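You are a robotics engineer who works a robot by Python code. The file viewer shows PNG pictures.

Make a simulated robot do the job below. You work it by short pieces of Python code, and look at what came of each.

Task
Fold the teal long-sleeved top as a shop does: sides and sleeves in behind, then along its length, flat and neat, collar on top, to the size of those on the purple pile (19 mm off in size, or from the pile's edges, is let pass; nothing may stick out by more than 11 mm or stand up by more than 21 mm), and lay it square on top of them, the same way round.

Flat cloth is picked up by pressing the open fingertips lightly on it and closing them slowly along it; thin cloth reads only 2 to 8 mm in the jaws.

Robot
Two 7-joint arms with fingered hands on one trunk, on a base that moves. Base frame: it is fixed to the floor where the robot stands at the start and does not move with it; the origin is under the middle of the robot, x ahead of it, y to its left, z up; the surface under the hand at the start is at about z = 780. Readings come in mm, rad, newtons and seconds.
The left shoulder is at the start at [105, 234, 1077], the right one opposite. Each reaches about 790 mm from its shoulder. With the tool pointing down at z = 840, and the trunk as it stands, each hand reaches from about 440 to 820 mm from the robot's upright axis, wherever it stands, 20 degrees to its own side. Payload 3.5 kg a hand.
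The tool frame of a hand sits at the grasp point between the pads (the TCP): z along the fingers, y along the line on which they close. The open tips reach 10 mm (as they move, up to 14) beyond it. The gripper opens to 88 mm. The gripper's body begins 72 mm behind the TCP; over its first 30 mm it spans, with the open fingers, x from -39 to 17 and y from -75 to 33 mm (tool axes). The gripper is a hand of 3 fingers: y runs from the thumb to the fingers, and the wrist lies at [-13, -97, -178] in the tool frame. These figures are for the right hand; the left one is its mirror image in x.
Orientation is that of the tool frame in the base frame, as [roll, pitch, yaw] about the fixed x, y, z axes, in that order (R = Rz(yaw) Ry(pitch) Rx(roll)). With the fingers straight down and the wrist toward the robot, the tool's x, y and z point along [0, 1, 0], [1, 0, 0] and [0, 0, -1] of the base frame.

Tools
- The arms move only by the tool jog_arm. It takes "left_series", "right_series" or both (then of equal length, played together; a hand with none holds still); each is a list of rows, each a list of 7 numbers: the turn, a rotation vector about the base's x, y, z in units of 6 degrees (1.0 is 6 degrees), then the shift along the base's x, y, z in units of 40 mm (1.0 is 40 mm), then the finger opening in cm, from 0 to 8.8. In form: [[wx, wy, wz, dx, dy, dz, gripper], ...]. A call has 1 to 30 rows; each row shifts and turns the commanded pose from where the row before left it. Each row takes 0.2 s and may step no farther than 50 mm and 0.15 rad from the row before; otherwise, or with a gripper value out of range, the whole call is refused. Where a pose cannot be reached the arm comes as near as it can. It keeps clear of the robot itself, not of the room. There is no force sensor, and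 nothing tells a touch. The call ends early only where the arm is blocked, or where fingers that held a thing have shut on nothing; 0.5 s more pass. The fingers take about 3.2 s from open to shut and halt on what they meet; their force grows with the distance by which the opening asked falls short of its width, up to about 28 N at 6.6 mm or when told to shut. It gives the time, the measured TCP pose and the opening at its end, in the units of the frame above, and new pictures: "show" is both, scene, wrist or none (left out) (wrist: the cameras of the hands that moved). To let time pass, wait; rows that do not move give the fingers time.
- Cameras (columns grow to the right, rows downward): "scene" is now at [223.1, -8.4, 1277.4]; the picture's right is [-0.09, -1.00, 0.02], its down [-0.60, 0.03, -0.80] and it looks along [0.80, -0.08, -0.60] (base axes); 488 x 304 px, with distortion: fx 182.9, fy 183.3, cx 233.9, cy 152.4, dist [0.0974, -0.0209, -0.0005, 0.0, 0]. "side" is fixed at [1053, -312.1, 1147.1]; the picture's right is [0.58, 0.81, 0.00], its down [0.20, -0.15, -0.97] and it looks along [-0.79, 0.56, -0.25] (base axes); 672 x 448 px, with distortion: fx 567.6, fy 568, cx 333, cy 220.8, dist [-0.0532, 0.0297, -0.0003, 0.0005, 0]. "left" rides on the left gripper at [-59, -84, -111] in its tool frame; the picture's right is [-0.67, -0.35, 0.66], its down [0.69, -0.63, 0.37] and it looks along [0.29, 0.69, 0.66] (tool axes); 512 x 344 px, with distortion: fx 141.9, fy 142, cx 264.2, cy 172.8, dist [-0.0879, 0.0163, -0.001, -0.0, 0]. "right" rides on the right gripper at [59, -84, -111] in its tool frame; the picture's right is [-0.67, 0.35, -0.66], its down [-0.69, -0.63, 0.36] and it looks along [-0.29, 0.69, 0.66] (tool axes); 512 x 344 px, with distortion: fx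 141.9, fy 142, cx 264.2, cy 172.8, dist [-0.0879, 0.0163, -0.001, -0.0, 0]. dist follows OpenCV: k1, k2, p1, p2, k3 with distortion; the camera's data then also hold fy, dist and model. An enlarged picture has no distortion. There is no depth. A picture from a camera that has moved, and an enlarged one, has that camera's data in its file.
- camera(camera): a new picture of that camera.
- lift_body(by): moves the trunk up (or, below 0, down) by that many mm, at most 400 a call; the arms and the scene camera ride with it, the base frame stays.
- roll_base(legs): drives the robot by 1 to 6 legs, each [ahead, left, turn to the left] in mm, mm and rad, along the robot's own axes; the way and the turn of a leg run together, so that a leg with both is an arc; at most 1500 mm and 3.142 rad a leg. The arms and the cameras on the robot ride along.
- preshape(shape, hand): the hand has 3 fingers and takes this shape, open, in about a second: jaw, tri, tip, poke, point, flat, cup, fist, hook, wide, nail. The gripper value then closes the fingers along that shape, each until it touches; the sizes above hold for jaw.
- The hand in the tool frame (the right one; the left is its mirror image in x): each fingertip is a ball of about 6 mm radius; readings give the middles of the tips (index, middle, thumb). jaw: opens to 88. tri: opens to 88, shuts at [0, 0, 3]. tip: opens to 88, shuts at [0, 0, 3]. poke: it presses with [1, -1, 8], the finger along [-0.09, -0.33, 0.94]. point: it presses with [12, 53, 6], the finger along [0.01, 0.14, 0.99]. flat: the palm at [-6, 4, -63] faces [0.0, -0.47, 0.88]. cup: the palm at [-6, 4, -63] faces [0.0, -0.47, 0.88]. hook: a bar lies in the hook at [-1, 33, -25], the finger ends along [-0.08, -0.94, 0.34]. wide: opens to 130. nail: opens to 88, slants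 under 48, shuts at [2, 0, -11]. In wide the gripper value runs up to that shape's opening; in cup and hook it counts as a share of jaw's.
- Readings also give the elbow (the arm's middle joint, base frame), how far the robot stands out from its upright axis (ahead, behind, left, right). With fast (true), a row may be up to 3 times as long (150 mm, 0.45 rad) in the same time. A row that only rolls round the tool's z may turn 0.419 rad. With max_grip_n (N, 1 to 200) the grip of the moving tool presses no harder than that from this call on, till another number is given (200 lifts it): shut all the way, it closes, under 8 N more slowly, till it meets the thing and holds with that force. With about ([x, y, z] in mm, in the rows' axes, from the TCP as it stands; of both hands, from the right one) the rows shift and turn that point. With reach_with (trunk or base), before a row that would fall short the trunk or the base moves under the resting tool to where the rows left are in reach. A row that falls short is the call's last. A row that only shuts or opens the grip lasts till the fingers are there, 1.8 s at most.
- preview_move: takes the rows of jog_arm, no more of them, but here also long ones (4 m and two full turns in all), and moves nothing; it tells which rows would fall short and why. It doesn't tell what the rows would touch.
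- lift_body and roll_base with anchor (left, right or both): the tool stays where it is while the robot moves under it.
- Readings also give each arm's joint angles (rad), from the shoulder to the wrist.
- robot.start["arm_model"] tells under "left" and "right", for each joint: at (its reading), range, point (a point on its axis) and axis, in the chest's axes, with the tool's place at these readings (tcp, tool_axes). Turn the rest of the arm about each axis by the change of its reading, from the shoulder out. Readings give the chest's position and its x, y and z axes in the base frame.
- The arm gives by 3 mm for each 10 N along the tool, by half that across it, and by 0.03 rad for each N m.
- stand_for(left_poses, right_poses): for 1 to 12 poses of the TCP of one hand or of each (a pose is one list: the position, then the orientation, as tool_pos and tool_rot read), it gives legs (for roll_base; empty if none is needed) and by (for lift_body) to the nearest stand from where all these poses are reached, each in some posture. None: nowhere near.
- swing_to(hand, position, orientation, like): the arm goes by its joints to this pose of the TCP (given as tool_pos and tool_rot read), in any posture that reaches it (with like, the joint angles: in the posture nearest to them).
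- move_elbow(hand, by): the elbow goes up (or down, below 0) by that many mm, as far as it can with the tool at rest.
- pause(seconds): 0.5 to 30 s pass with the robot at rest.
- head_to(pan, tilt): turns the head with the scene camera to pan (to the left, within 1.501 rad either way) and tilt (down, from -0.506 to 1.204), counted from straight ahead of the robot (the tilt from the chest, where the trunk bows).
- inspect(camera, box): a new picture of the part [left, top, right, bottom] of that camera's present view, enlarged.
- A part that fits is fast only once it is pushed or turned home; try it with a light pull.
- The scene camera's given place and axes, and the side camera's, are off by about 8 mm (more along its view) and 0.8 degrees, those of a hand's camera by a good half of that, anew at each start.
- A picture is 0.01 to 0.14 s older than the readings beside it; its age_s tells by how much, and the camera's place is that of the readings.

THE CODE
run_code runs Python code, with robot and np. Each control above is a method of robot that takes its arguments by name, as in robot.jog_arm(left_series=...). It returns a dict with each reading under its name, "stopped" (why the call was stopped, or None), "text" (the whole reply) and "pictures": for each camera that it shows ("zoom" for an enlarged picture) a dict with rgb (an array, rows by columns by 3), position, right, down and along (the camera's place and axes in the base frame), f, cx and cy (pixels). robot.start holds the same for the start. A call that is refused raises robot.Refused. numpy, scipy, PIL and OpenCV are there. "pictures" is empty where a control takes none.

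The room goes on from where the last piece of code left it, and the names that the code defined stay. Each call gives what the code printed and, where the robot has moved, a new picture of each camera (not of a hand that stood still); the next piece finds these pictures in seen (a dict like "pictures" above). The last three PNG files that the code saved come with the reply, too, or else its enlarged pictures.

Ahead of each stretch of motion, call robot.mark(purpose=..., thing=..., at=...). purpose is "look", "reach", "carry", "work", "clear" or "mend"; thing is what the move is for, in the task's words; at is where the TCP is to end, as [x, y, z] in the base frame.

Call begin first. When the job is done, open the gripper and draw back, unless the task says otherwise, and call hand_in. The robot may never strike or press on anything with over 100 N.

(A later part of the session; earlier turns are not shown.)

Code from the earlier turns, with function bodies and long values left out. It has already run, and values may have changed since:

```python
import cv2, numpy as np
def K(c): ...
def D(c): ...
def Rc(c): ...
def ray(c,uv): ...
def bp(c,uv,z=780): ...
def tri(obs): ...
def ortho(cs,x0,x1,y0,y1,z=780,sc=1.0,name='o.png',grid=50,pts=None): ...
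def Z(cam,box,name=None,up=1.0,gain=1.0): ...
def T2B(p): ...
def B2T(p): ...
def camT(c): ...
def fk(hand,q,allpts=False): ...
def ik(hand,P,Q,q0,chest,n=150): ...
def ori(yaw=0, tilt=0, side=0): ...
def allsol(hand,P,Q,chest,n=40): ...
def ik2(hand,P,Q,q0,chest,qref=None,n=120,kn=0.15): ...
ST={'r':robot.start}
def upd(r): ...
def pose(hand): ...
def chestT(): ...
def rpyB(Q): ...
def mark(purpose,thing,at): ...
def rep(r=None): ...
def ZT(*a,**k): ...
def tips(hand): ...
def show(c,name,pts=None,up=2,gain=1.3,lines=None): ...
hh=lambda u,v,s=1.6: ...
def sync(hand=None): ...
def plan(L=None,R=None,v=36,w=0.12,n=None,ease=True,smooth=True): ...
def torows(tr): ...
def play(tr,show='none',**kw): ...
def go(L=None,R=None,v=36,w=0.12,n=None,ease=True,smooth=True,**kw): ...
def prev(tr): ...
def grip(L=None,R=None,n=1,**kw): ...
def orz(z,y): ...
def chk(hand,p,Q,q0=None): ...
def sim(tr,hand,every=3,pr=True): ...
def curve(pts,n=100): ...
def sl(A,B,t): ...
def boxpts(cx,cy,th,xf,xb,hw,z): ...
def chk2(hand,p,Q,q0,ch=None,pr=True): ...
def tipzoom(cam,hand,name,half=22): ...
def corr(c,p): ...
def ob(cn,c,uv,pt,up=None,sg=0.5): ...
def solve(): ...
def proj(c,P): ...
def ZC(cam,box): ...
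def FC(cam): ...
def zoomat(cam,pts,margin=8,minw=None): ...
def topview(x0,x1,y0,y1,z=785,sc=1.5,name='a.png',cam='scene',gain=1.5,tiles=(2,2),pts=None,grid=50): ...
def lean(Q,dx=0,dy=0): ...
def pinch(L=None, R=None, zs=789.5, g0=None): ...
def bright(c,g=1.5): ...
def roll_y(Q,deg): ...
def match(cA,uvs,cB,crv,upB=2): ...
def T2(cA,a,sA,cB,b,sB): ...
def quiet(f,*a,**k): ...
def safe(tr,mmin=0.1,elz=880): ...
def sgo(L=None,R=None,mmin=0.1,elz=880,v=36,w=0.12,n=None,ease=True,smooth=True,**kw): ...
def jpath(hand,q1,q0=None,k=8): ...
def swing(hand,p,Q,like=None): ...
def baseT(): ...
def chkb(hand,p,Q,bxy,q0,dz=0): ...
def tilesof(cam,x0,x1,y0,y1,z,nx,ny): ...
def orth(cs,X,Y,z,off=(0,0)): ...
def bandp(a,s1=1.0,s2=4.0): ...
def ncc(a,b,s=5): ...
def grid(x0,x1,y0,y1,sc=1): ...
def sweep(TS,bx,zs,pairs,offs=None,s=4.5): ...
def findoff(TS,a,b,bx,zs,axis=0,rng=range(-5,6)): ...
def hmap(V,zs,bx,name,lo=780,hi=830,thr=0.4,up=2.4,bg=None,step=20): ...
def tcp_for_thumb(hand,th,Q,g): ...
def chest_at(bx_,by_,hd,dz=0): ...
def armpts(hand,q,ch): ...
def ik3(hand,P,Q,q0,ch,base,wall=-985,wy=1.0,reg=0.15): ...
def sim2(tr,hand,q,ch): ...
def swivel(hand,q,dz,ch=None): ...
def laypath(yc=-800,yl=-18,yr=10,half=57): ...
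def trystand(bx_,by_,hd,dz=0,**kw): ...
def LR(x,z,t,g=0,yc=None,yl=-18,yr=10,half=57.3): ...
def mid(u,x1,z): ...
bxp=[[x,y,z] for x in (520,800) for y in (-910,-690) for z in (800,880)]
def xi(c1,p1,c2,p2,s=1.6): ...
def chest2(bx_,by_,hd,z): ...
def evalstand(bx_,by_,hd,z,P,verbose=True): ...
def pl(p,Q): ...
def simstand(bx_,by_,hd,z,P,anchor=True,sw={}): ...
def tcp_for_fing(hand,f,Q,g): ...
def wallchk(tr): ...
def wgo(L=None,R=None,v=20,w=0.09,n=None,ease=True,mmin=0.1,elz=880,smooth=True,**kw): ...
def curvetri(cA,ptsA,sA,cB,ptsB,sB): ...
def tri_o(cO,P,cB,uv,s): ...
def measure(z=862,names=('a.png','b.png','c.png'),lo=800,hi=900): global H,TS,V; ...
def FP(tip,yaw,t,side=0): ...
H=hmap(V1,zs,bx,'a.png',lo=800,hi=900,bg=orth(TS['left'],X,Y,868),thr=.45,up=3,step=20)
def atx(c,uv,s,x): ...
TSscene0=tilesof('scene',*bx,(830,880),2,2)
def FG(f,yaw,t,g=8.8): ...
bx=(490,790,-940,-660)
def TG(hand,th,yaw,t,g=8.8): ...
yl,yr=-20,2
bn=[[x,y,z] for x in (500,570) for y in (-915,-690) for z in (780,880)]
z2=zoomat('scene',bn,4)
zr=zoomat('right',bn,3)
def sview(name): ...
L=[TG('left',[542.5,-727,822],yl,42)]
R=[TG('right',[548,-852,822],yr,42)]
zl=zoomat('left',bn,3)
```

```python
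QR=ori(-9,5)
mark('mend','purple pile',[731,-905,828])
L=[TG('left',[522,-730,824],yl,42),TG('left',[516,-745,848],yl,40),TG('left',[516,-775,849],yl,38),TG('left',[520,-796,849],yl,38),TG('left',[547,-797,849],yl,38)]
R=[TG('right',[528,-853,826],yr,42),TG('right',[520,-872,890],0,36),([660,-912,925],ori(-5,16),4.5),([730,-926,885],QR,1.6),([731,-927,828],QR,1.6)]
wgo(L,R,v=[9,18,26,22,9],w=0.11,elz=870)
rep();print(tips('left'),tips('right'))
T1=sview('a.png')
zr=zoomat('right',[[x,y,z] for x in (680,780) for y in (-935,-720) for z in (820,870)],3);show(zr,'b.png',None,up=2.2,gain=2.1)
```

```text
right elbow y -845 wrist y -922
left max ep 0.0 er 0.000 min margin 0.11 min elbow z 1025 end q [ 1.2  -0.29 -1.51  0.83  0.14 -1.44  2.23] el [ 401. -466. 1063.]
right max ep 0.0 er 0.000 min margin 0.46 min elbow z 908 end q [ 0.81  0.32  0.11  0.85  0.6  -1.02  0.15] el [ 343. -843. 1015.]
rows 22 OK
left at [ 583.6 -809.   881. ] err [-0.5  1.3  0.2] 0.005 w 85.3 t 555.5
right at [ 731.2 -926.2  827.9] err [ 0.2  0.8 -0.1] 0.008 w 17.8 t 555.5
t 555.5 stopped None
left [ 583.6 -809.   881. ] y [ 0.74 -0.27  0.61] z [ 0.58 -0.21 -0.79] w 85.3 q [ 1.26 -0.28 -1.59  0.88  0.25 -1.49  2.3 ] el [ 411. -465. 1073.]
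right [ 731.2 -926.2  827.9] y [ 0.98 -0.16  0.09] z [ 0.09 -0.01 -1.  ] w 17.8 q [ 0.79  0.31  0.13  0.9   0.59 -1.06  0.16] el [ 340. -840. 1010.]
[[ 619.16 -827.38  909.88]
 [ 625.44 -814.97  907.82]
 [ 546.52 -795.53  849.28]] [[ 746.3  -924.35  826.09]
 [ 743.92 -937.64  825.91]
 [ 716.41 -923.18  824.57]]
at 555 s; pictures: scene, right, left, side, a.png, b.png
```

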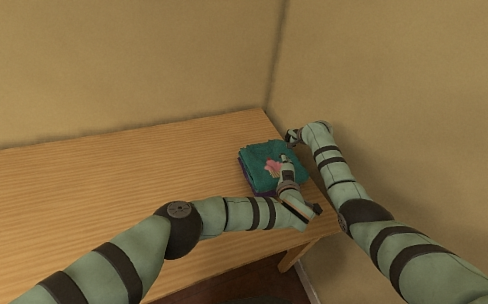

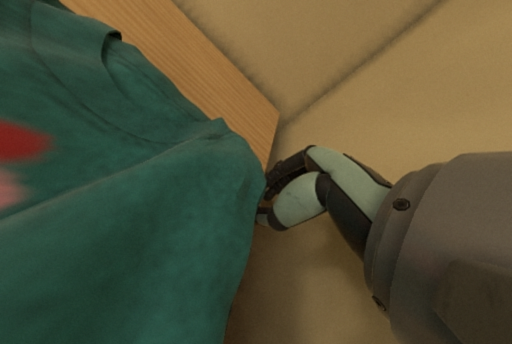

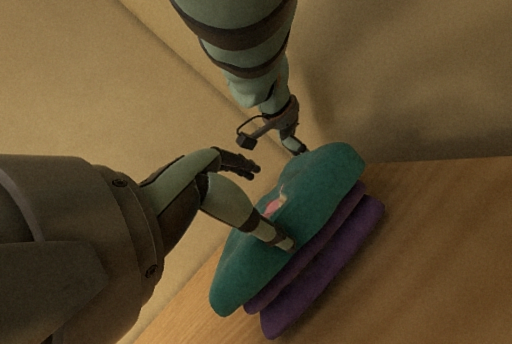

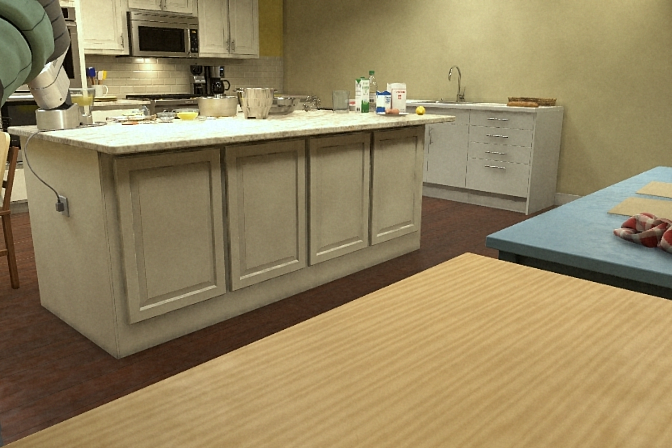

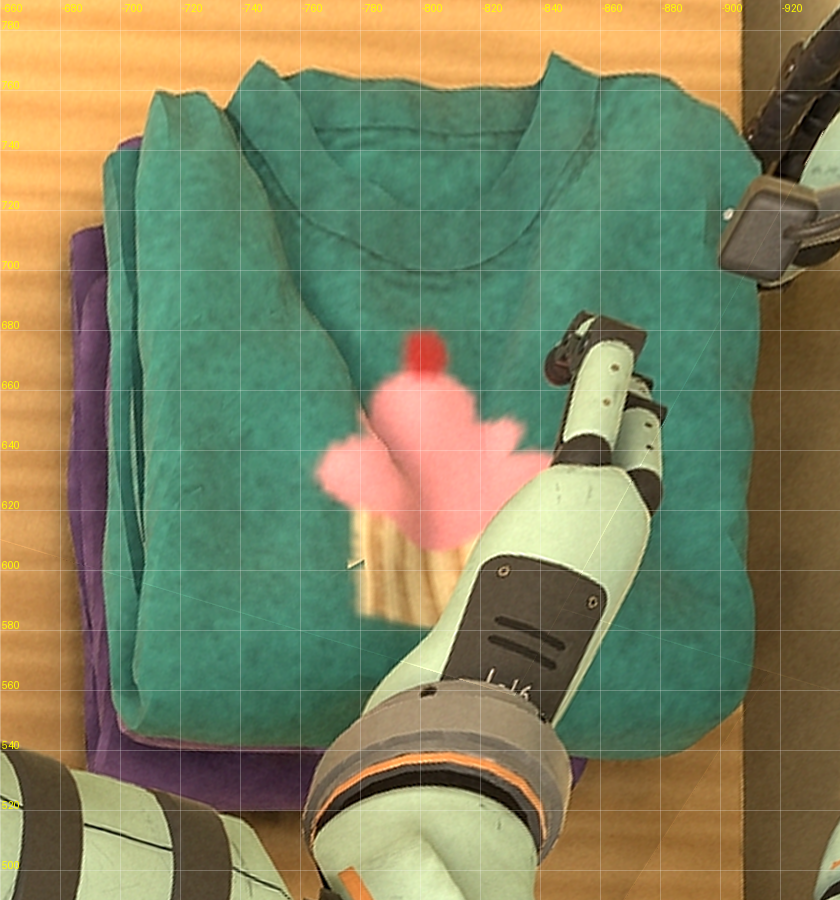

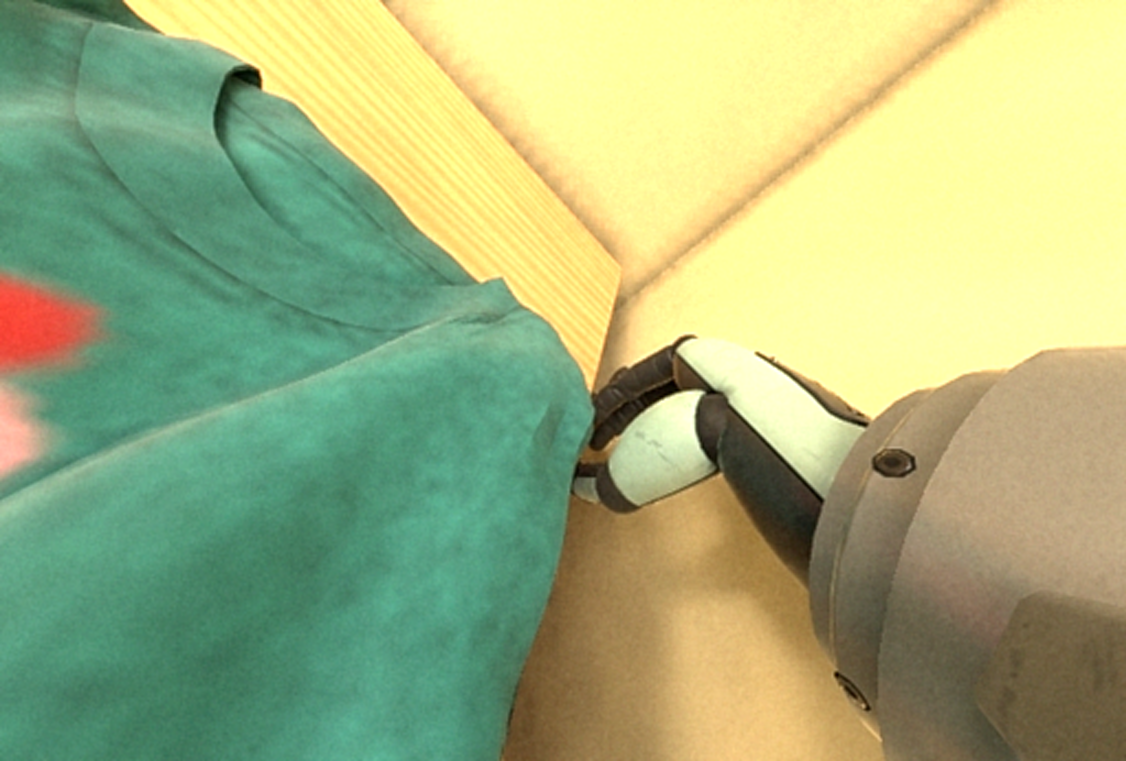

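```python
L=[TG('left',[520,-794,851],yl,38),TG('left',[520,-760,895],-24,28),([600,-660,945],ori(-30,12),8.8)]
R=[([731,-915,828],QR,1.6),([731,-909,828],QR,1.6),([731,-905,828],QR,1.6)]
wgo(L,R,v=[8,20,24],w=0.1,elz=870)
print(tips('right'))
T1=sview('a.png')
zl=zoomat('left',bxp,3);show(zl,'b.png',None,up=2.2,gain=2.3)
```

```text
right elbow y -842 wrist y -920
left max ep 0.0 er 0.000 min margin 0.11 min elbow z 1064 end q [ 1.27  0.41 -1.3   1.74  0.85 -1.53  1.8 ] el [ 513. -297. 1116.]
right max ep 0.0 er 0.000 min margin 0.69 min elbow z 1005 end q [ 0.78  0.29  0.09  0.93  0.56 -1.06  0.23] el [ 339. -835. 1005.]
rows 13 OK
left at [ 599.1 -657.6  945.5] err [-0.9  2.4  0.5] 0.006 w 85.3 t 558.4
right at [ 731.1 -904.9  827.8] err [ 0.1  0.1 -0.2] 0.006 w 17.0 t 558.4
[[ 746.2  -902.96  825.96]
 [ 743.85 -916.25  825.78]
 [ 716.3  -901.85  824.5 ]]
at 558 s; pictures: scene, right, left, side, a.png, b.png
```

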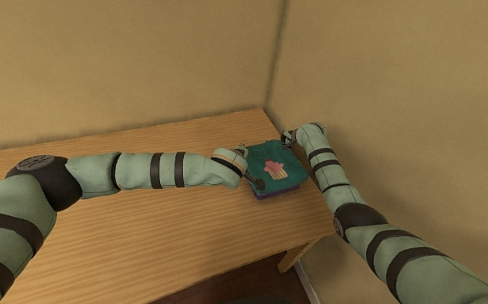

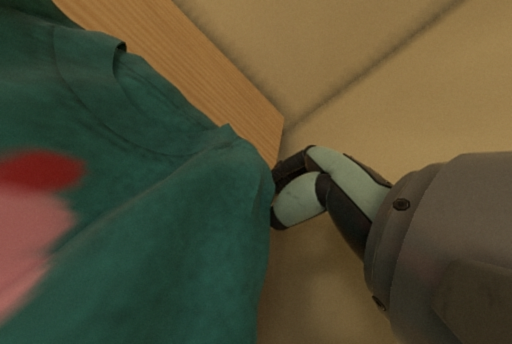

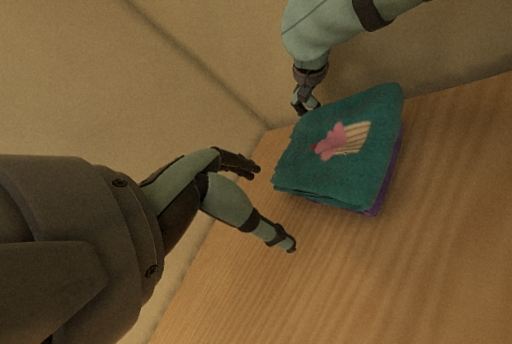

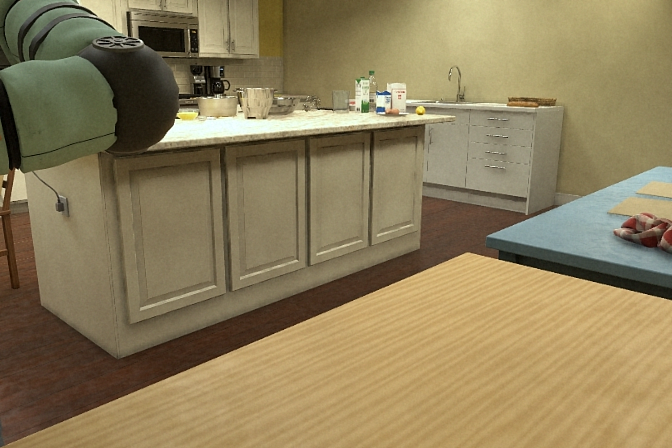

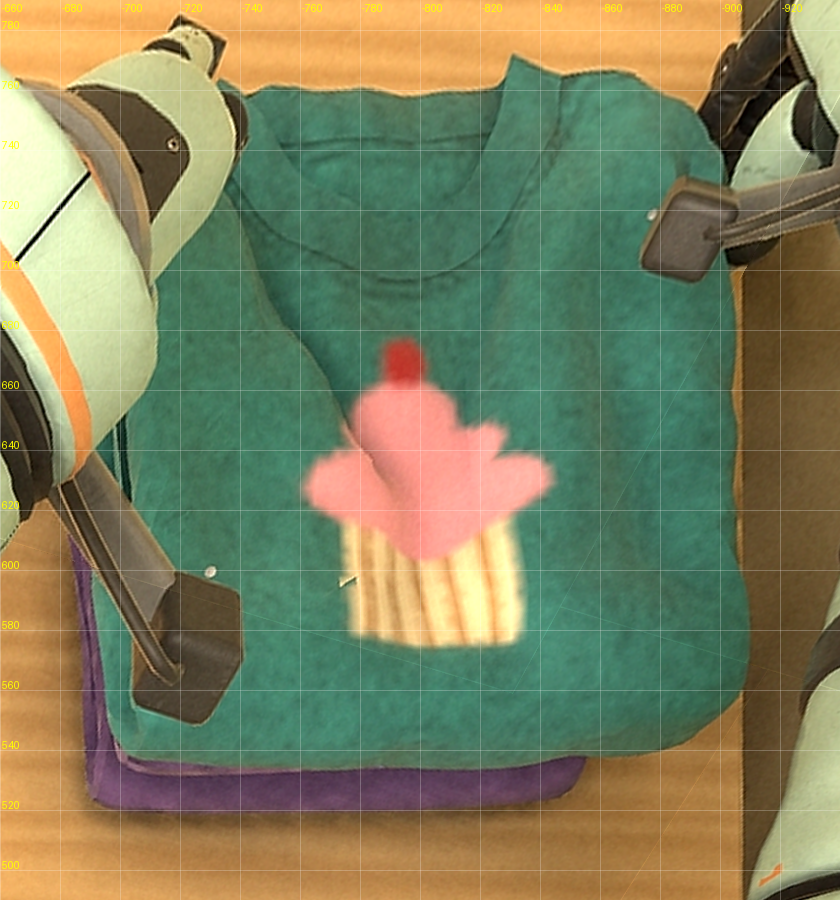

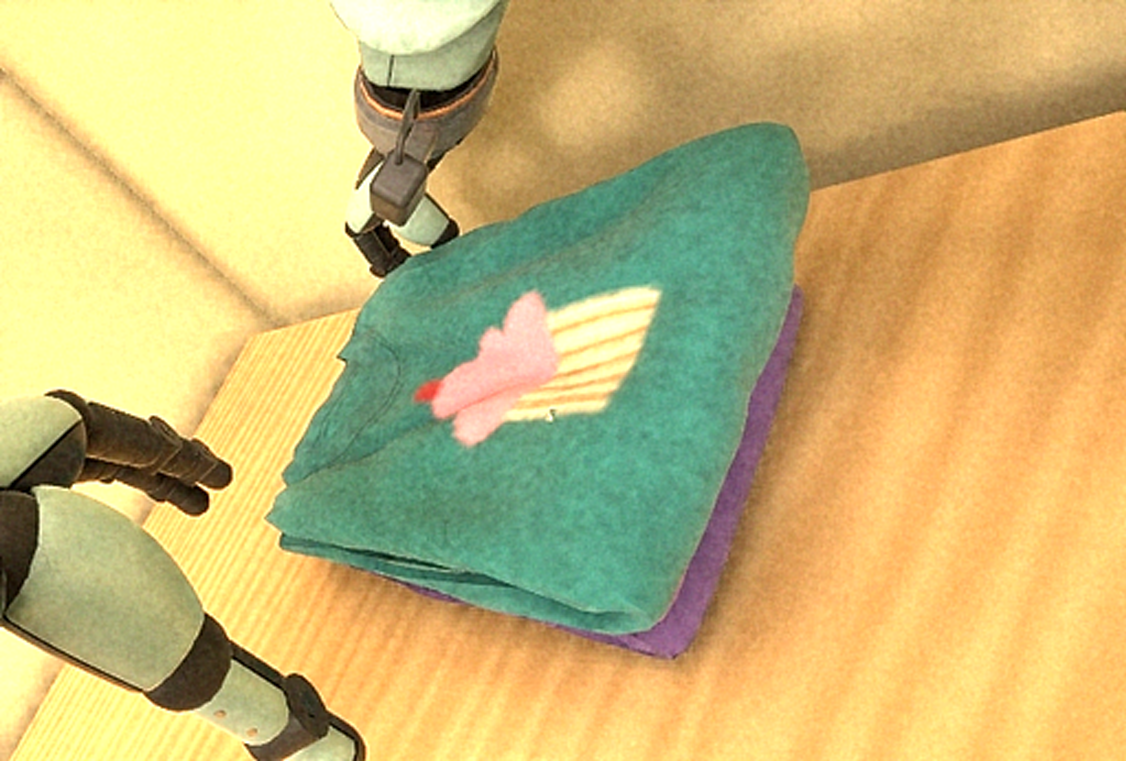

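```python
mark('clear','purple pile',[735,-865,955])
L=[([603,-645,947],ori(-31,11),8.8),([615,-615,955],ori(-34,9),8.8),([630,-585,960],ori(-36,8),8.8)]
R=[([731,-920,831],QR,1.6),([731,-920,895],ori(-8,0),3.5),([735,-868,955],ori(-2,-9),6.0)]
wgo(L,R,v=[7,18,22],w=0.1,elz=870)
measure()
```

```text
right elbow y -844 wrist y -919
left max ep 0.0 er 0.000 min margin 0.66 min elbow z 1133 end q [ 1.33  0.7  -1.34  1.86  0.98 -1.27  1.57] el [ 522. -220. 1163.]
right max ep 0.0 er 0.000 min margin 0.69 min elbow z 1005 end q [ 1.05  0.29  0.17  0.95  0.77 -1.74  0.4 ] el [ 395. -823. 1072.]
rows 11 OK
left at [ 629.4 -582.4  960.4] err [-0.6  2.6  0.4] 0.003 w 85.3 t 561.7
right at [ 734.4 -867.8  955.6] err [-0.6  0.2  0.6] 0.003 w 62.9 t 561.7
{'scene': array([ 269., -527., 1403.]), 'left': array([ 508., -572., 1061.]), 'right': array([ 670., -804., 1083.])}
at 562 s; pictures: scene, right, left, side, a.png, b.png, c.png
```

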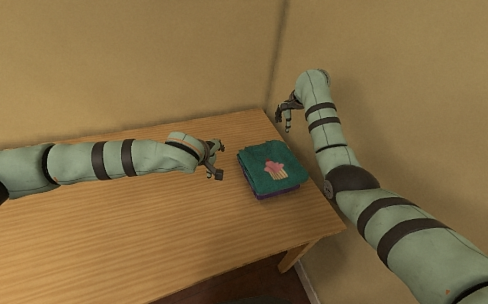

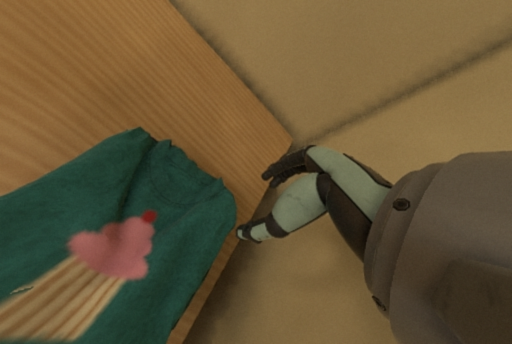

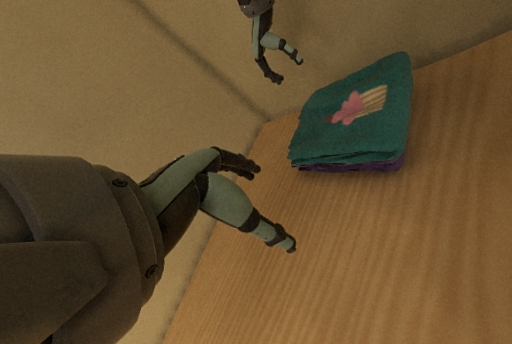

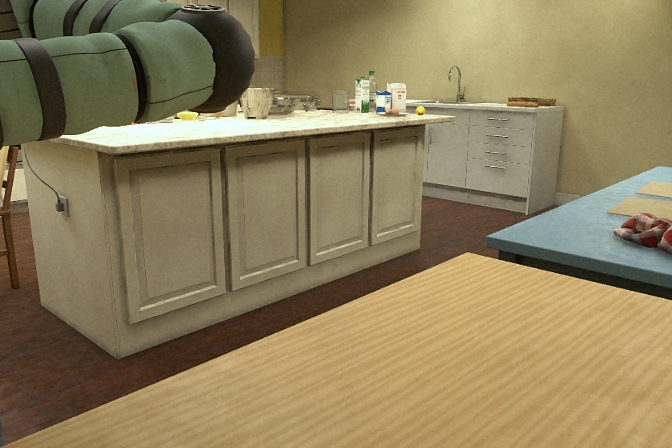

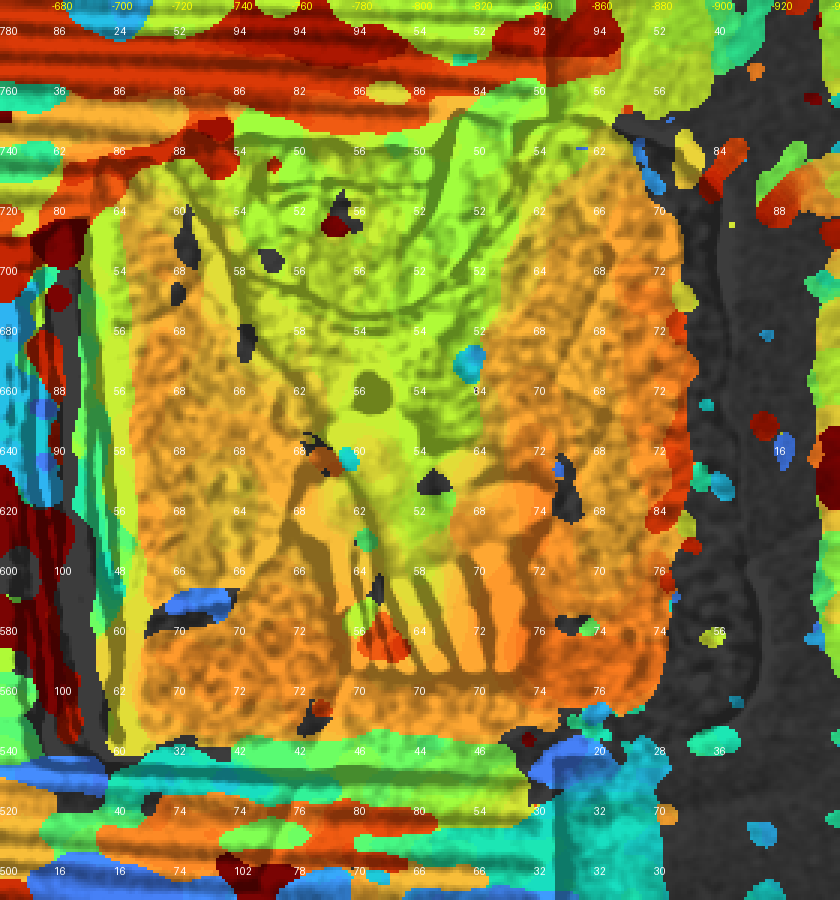

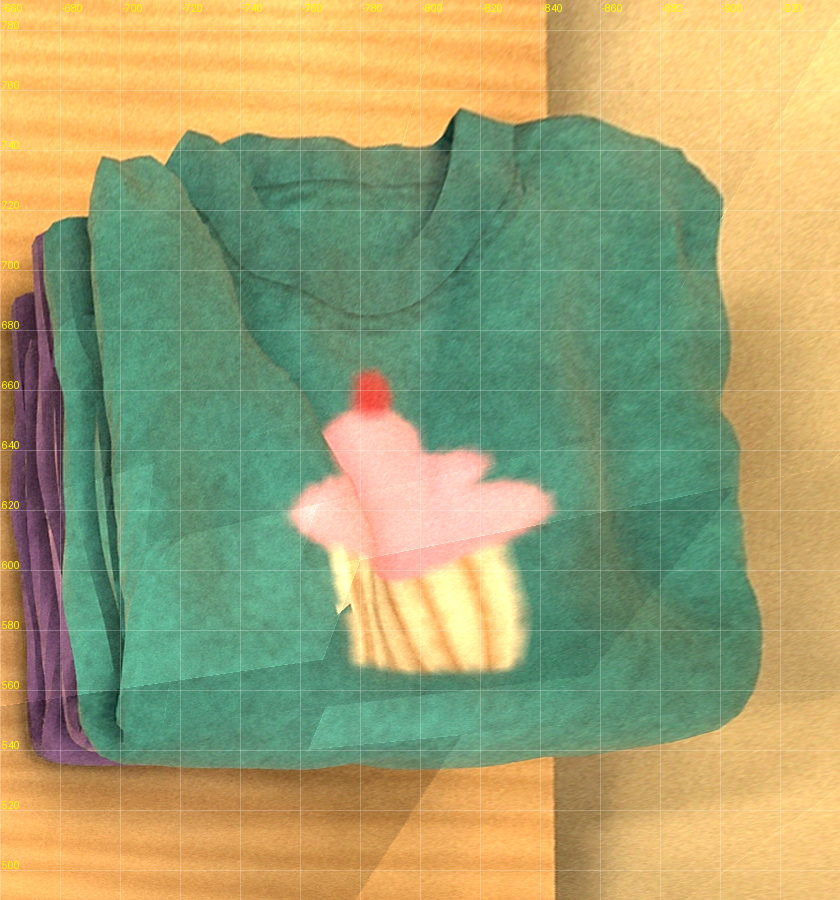

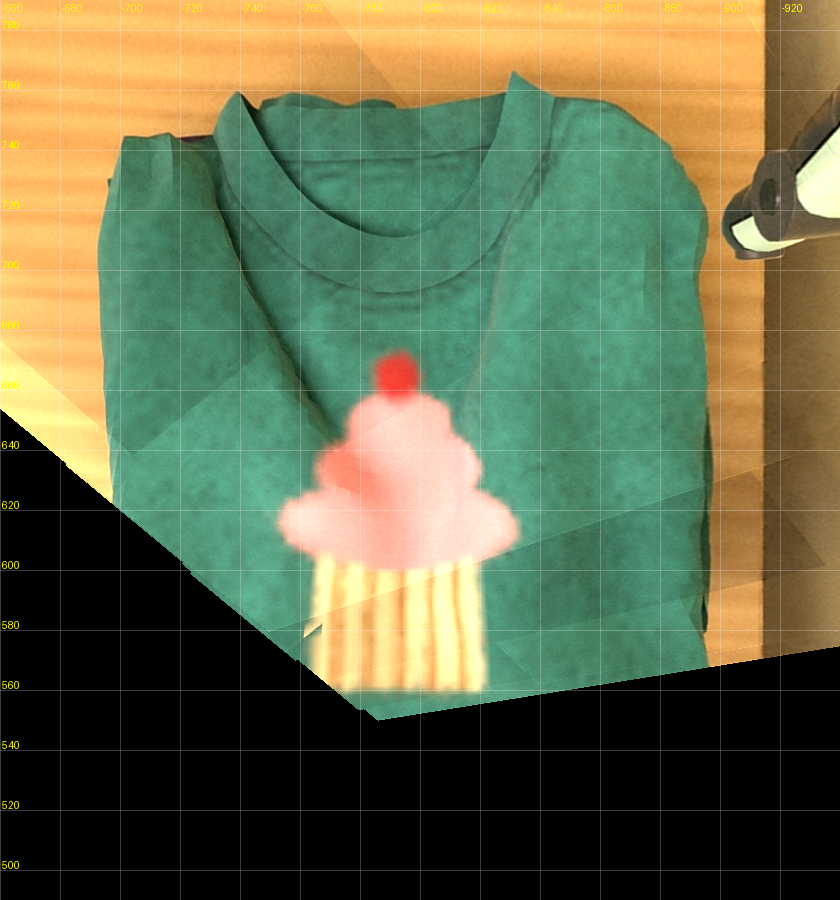

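```python
bf=[[x,y,z] for x in (715,780) for y in (-905,-690) for z in (815,865)]
za=zoomat('scene',[[x,y,z] for x in (530,775) for y in (-905,-690) for z in (790,875)],2);zr=zoomat('right',bf,3);zl=zoomat('left',[[x,y,z] for x in (530,775) for y in (-860,-690) for z in (790,870)],2)
show(za,'a.png',None,up=2.4,gain=1.8);show(zr,'b.png',None,up=2.4,gain=2.1);show(zl,'c.png',None,up=2.4,gain=2.4)
```

```text
at 562 s; pictures: a.png, b.png, c.png
```

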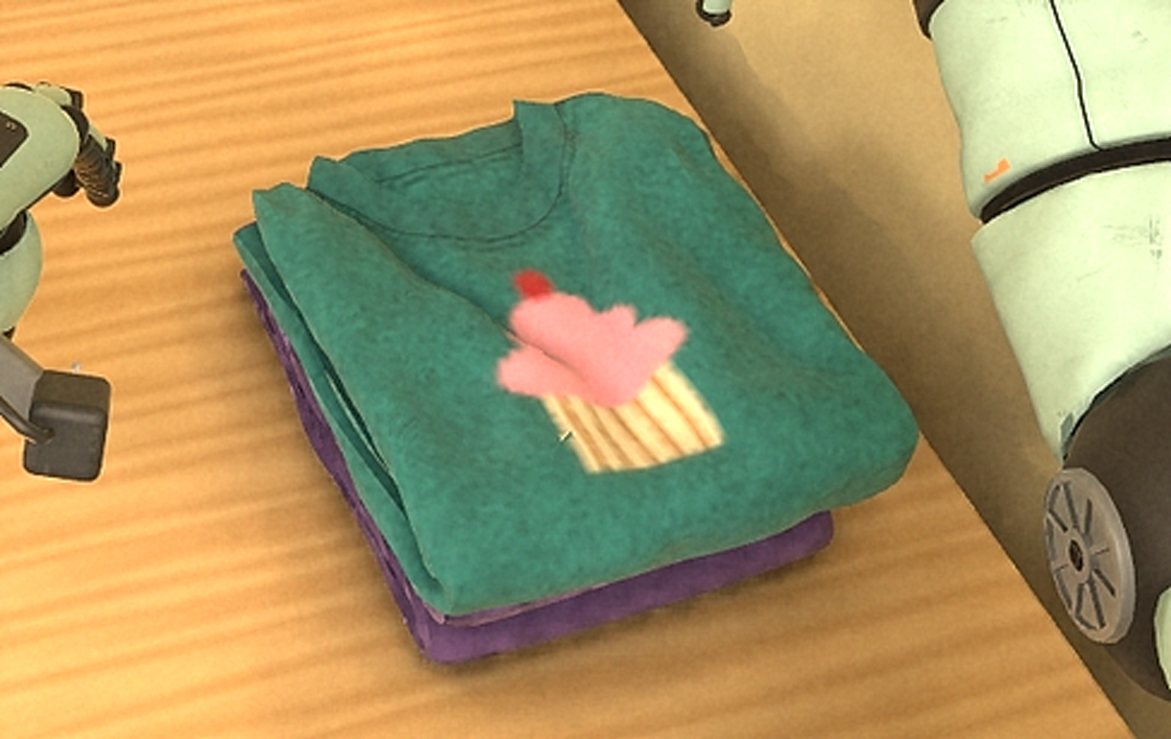

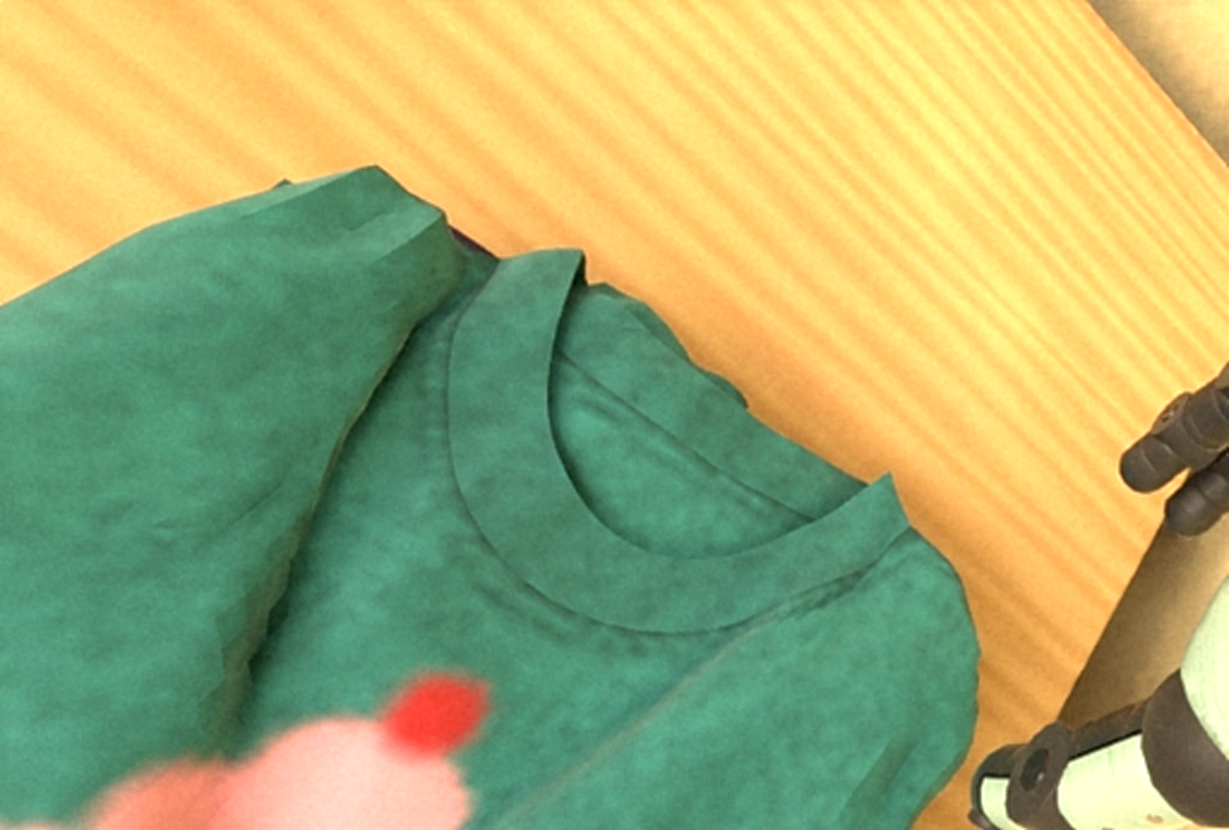

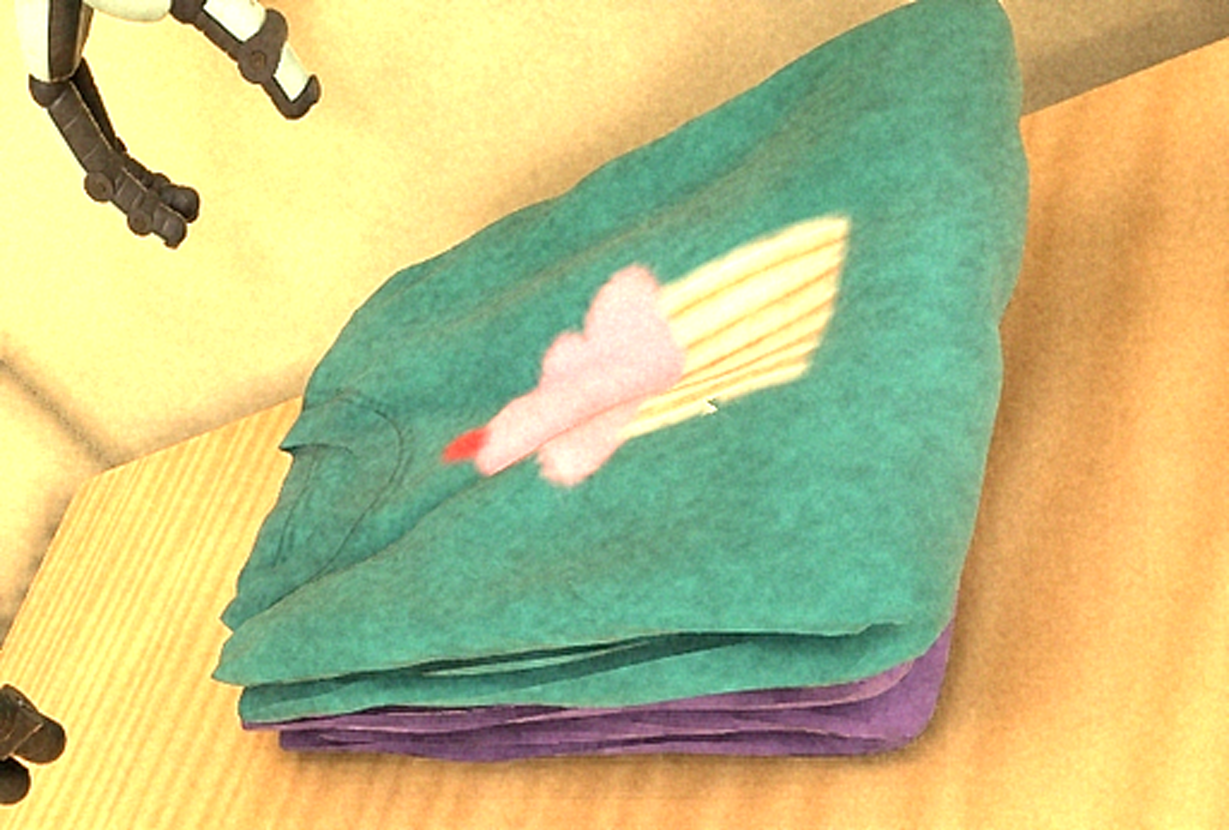

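```python
u=2.4
print('R tip');T2(za,(513,100),u,zr,(890,472),u);T2(zl,(279,447),u,zr,(890,472),u)
print('L tip');T2(za,(318,155),u,zr,(581,250),u);T2(zl,(220,616),u,zr,(581,250),u)
print('L shoulder corner');T2(za,(252,191),u,zr,(375,165),u);T2(zl,(213,675),u,zr,(375,165),u)
print('hem corner');T2(za,(233,236),u,zl,(238,707),u);T2(za,(233,236),u,zr,(286,179),u)
print('cuff');print([bp(zr,hh(660,318,u),z).round() for z in (840,846,850)],[bp(zr,hh(746,403,u),z).round() for z in (840,846)])
print('band',[bp(zr,hh(790,438,u),z).round() for z in (846,852)])
print('upper purple far-left',[bp(zl,hh(243,728,u),z).round() for z in (812,817,822)])
print('lower purple far-left');T2(za,(240,271),u,zl,(280,737),u)
print('upper purple near-left');T2(za,(438,620),u,zl,(900,682),u)
print('lower purple near-left');T2(za,(428,659),u,zl,(912,742),u)
print('teal near-left');T2(za,(448,613),u,zl,(935,642),u)
Hs=H[(790-735):(790-548),(-660+705):(-660+875)];v=Hs[np.isfinite(Hs)];print('height percentiles',np.percentile(v,[5,25,50,75,90,97]))
```

```text
R tip
(513, 100) (890, 472) [ 772.4 -832.3  848.6] [0.5 0.5]
(279, 447) (890, 472) [ 773.1 -833.1  845.9] [0.2 0.2]
L tip
(318, 155) (581, 250) [ 764.3 -735.2  849.8] [0. 0.]
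(220, 616) (581, 250) [ 764.7 -734.9  847.3] [0.6 0.6]
L shoulder corner
(252, 191) (375, 165) [ 746.4 -698.7  856.3] [0.1 0.1]
(213, 675) (375, 165) [ 745.7 -699.   855.2] [1.1 1.1]
hem corner
(233, 236) (238, 707) [ 724.2 -683.8  855.6] [0.8 0.8]
(233, 236) (286, 179) [ 735.4 -686.9  843.3] [0.1 0.1]
cuff
[array([[ 767., -758.,  840.]]), array([[ 765., -759.,  846.]]), array([[ 763., -760.,  850.]])] [array([[ 764., -789.,  840.]]), array([[ 762., -790.,  846.]])]
band [array([[ 762., -805.,  846.]]), array([[ 759., -805.,  852.]])]
upper purple far-left [array([[ 761., -697.,  812.]]), array([[ 756., -694.,  817.]]), array([[ 751., -692.,  822.]])]
lower purple far-left
(240, 271) (280, 737) [ 740.1 -693.3  811.1] [1.3 1.3]
upper purple near-left
(438, 620) (900, 682) [ 546.  -704.7  831.7] [0.5 0.5]
lower purple near-left
(428, 659) (912, 742) [ 546.7 -704.5  801.4] [0.4 0.4]
teal near-left
(448, 613) (935, 642) [ 538.7 -703.5  850.2] [0.3 0.3]
height percentiles [852. 858. 866. 870. 872. 876.]
at 562 s; pictures: none, as the robot has not moved
```

```python
mark('work','collar and hem corner of the teal top',FG([762,-831,850],-14,-15)[0])
def FL(f,yaw,t,g):
    Q=ori(yaw,t);return (tcp_for_fing('left',f,Q,g),Q,g)
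L=[FL([705,-640,905],-35,12,4.5),FL([731,-664,862],-35,12,2.0),FL([731,-666,847],-35,12,2.0)]
R=[FG([786,-845,905],-10,-11),FG([786,-831,868],-14,-12),FG([786,-831,850],-14,-12)]
wgo(L,R,v=[22,14,7],w=0.1,elz=870)
print(tips('left'),tips('right'))
```

```text
right elbow y -818 wrist y -874
left max ep 0.0 er 0.000 min margin 0.68 min elbow z 1099 end q [ 1.25  0.28 -1.42  1.06  0.7  -0.77  1.33] el [ 502. -328. 1099.]
right max ep 0.0 er 0.000 min margin 0.58 min elbow z 1057 end q [ 1.03  0.19  0.03  0.75  0.55 -1.47  0.62] el [ 394. -791. 1057.]
rows 13 OK
left at [ 715.6 -656.3  846.5] err [-1.   2.   0.2] 0.004 w 20.0 t 564.7
right at [ 738.8 -816.8  863.1] err [-0.8  0.5  0.1] 0.005 w 87.2 t 564.7
[[ 726.71 -669.84  846.38]
 [ 733.97 -658.44  846.55]
 [ 702.28 -647.33  840.26]] [[ 786.93 -823.47  850.35]
 [ 782.81 -838.02  848.56]
 [ 691.31 -804.77  873.11]]
at 565 s; pictures: scene, right, left, side
```

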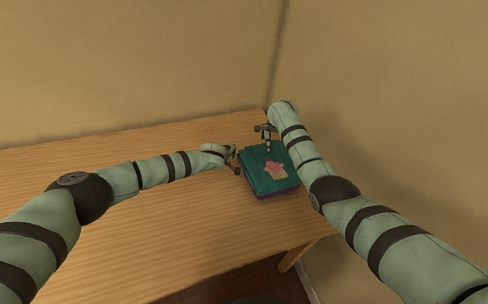

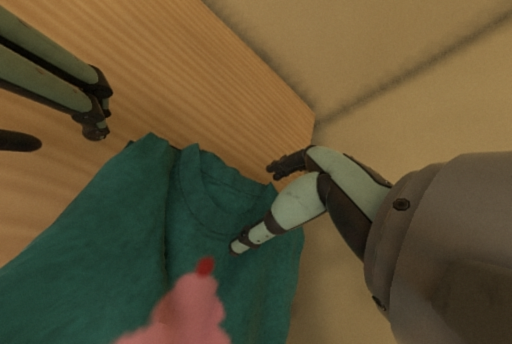

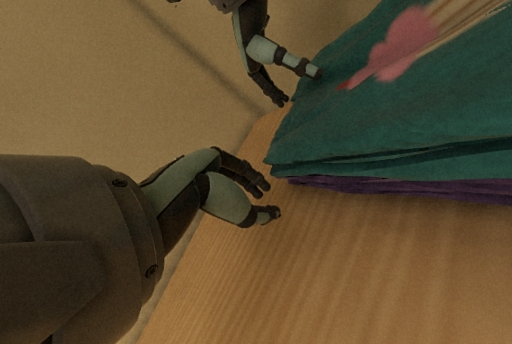

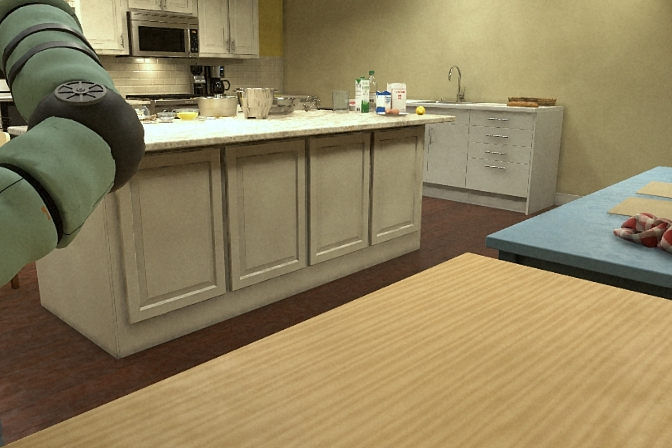

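```python
wgo([FL([731,-692,847.5],-35,12,2.0)],[FG([761,-831,850],-14,-15)],v=4,w=0.05,elz=870)
print(tips('left'),tips('right'))
bf=[[x,y,z] for x in (715,790) for y in (-860,-675) for z in (815,865)]
zl=zoomat('left',bf,3);show(zl,'b.png',None,up=2.2,gain=2.3)
zr=zoomat('right',bf,3);show(zr,'c.png',None,up=2.2,gain=2.1)
T1=sview('a.png')
```

```text
right elbow y -791 wrist y -818
left max ep 0.0 er 0.000 min margin 0.59 min elbow z 1098 end q [ 1.28  0.19 -1.42  0.94  0.72 -0.75  1.29] el [ 495. -357. 1099.]
right max ep 0.0 er 0.000 min margin 0.57 min elbow z 1037 end q [ 0.95  0.17  0.08  0.91  0.59 -1.65  0.66] el [ 381. -791. 1037.]
rows 9 OK
left at [ 715.9 -682.6  846.3] err [-0.7  1.7 -0.5] 0.005 w 19.7 t 567.0
right at [ 714.3 -817.1  864.7] err [-1.   0.5 -0.8] 0.005 w 87.2 t 567.0
[[ 727.01 -696.14  846.19]
 [ 734.27 -684.74  846.33]
 [ 702.58 -673.64  840.06]] [[ 761.76 -823.58  849.44]
 [ 757.52 -838.08  847.59]
 [ 667.44 -805.16  877.29]]
at 567 s; pictures: scene, right, left, side, b.png, c.png, a.png
```

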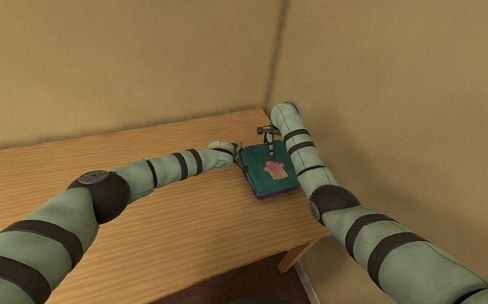

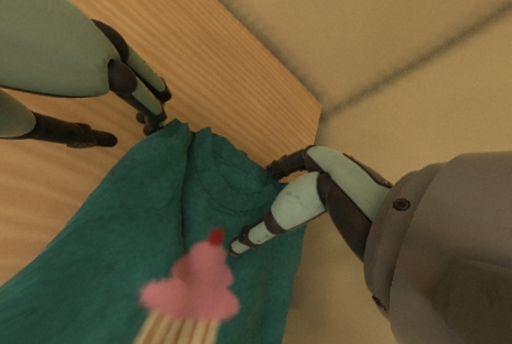

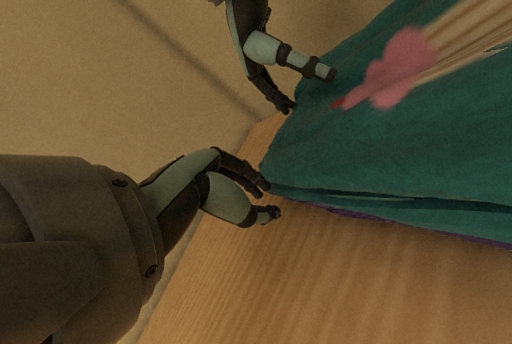

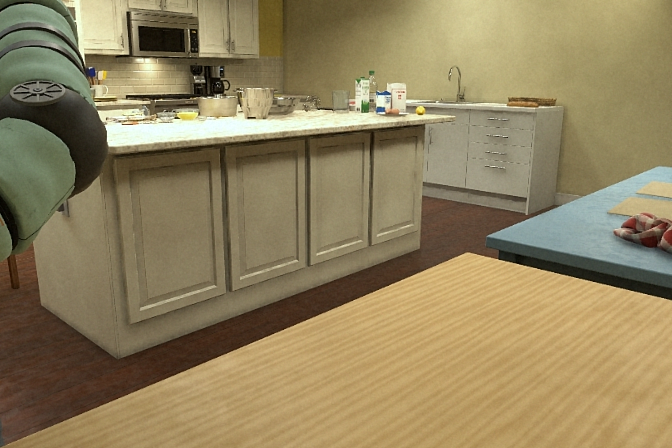

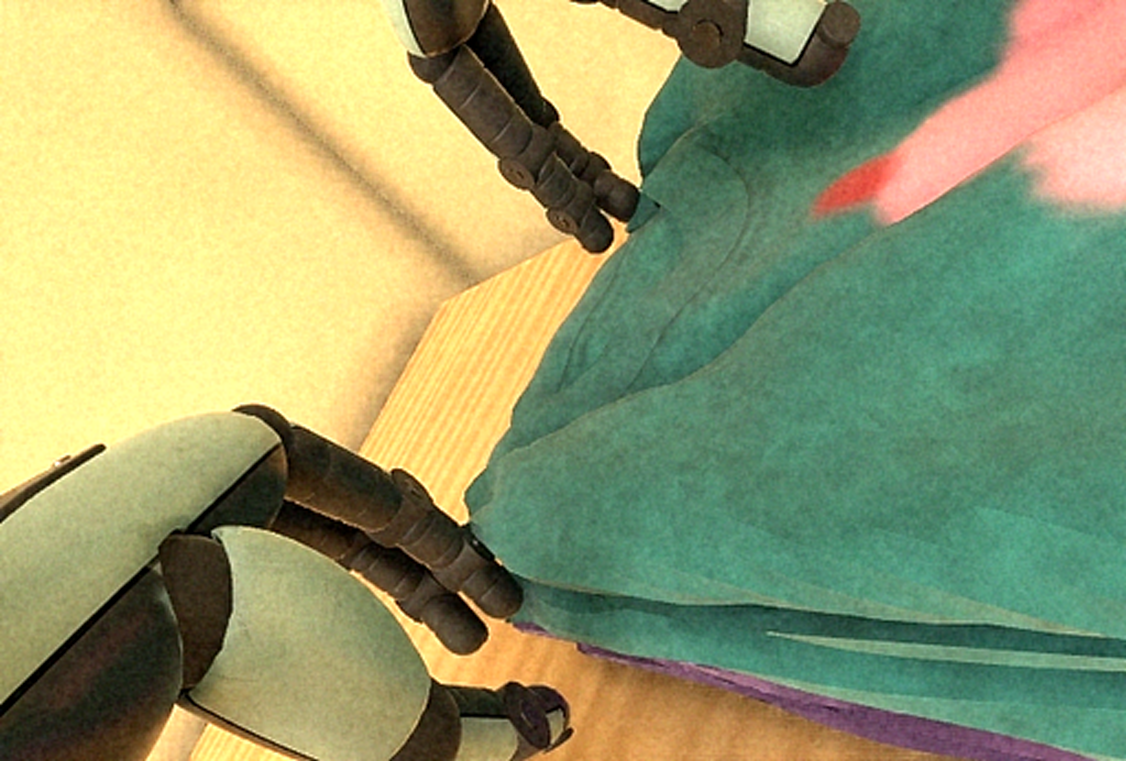

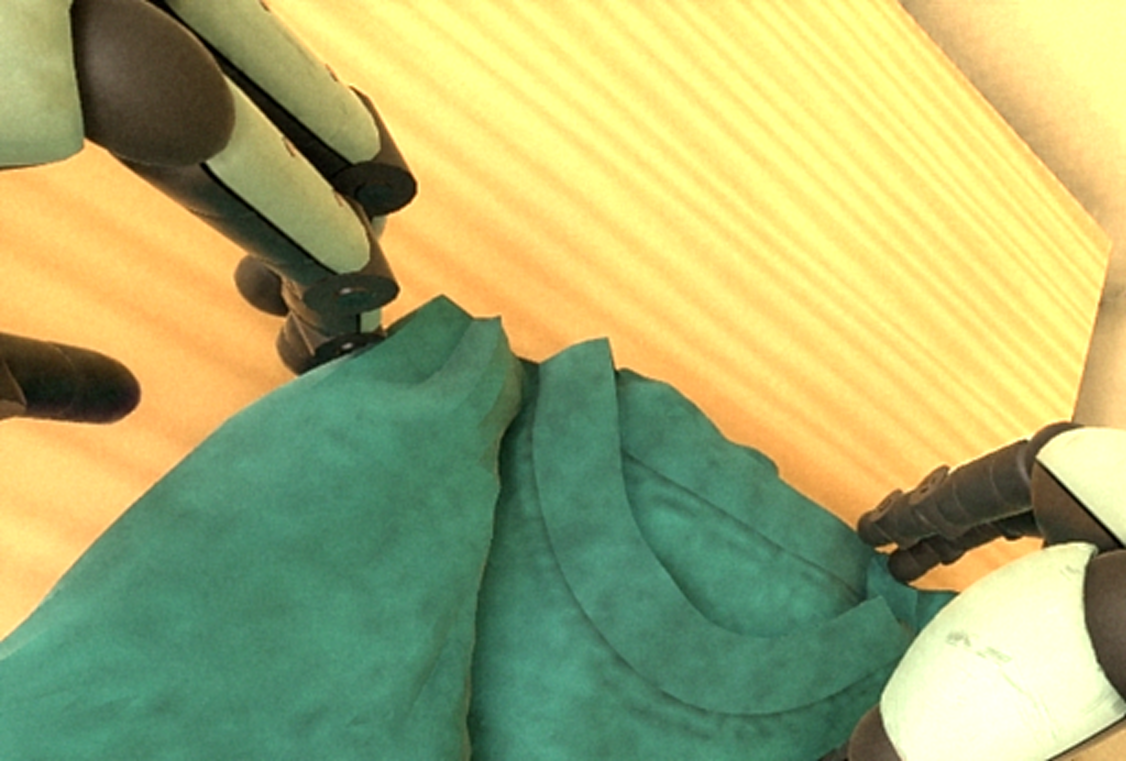

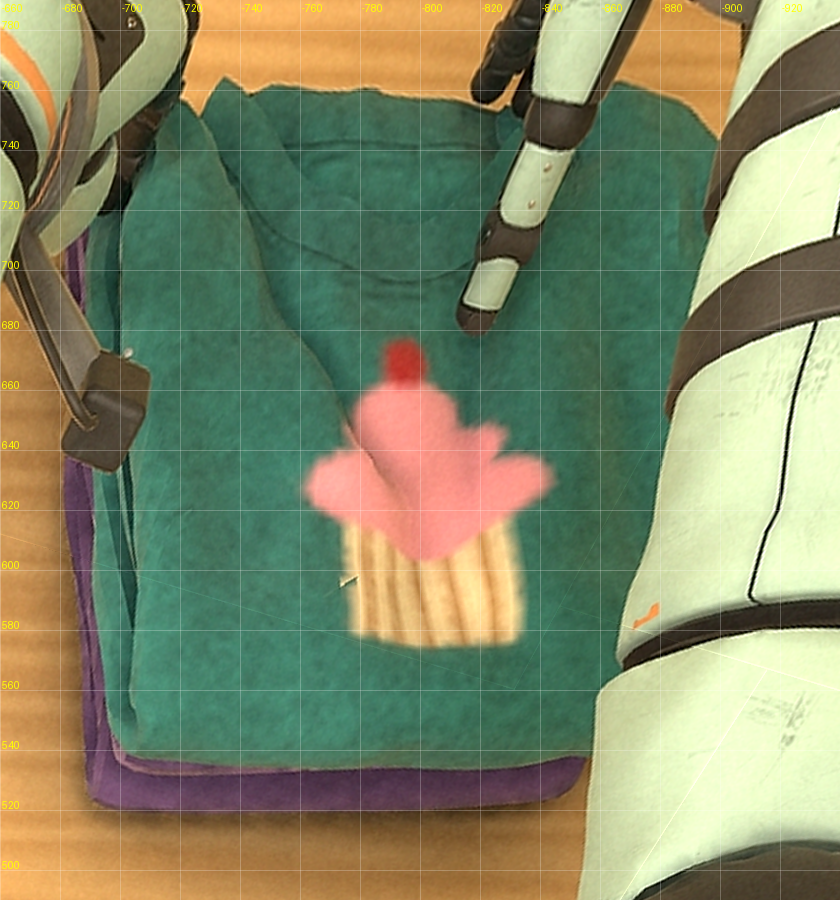

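```python
L=[FL([731,-668,849],-35,12,2.0),FL([712,-620,905],-35,12,4.5),([640,-575,950],ori(-36,8),8.0),([630,-560,960],ori(-36,8),8.8)]
R=[FG([781,-829,850],-12,-13),FG([781,-800,849],-2,-13),FG([780,-753,848],18,-13),FG([759,-752,847.5],18,-16)]
wgo(L,R,v=[8,18,24,5],w=0.1,elz=870)
print(tips('right'))
zr=zoomat('right',bf,3);show(zr,'c.png',None,up=2.2,gain=2.1)
T1=sview('a.png')
```

```text
right elbow y -791 wrist y -818
left max ep 0.0 er 0.000 min margin 0.59 min elbow z 1098 end q [ 1.3   0.77 -1.32  1.92  0.97 -1.25  1.54] el [ 517. -195. 1162.]
right max ep 0.0 er 0.000 min margin 0.55 min elbow z 1040 end q [ 0.99  0.15 -0.    0.85  0.82 -1.65  0.17] el [ 389. -782. 1045.]
rows 17 OK
left at [ 628.5 -557.8  960.2] err [-1.5  2.2  0.2] 0.004 w 82.1 t 571.3
right at [ 712.3 -764.   863.3] err [-1.1  0.7 -0.6] 0.008 w 87.2 t 571.3
[[ 755.72 -744.8   846.88]
 [ 759.69 -759.38  845.11]
 [ 666.41 -778.31  877.05]]
at 571 s; pictures: scene, right, left, side, c.png, a.png
```

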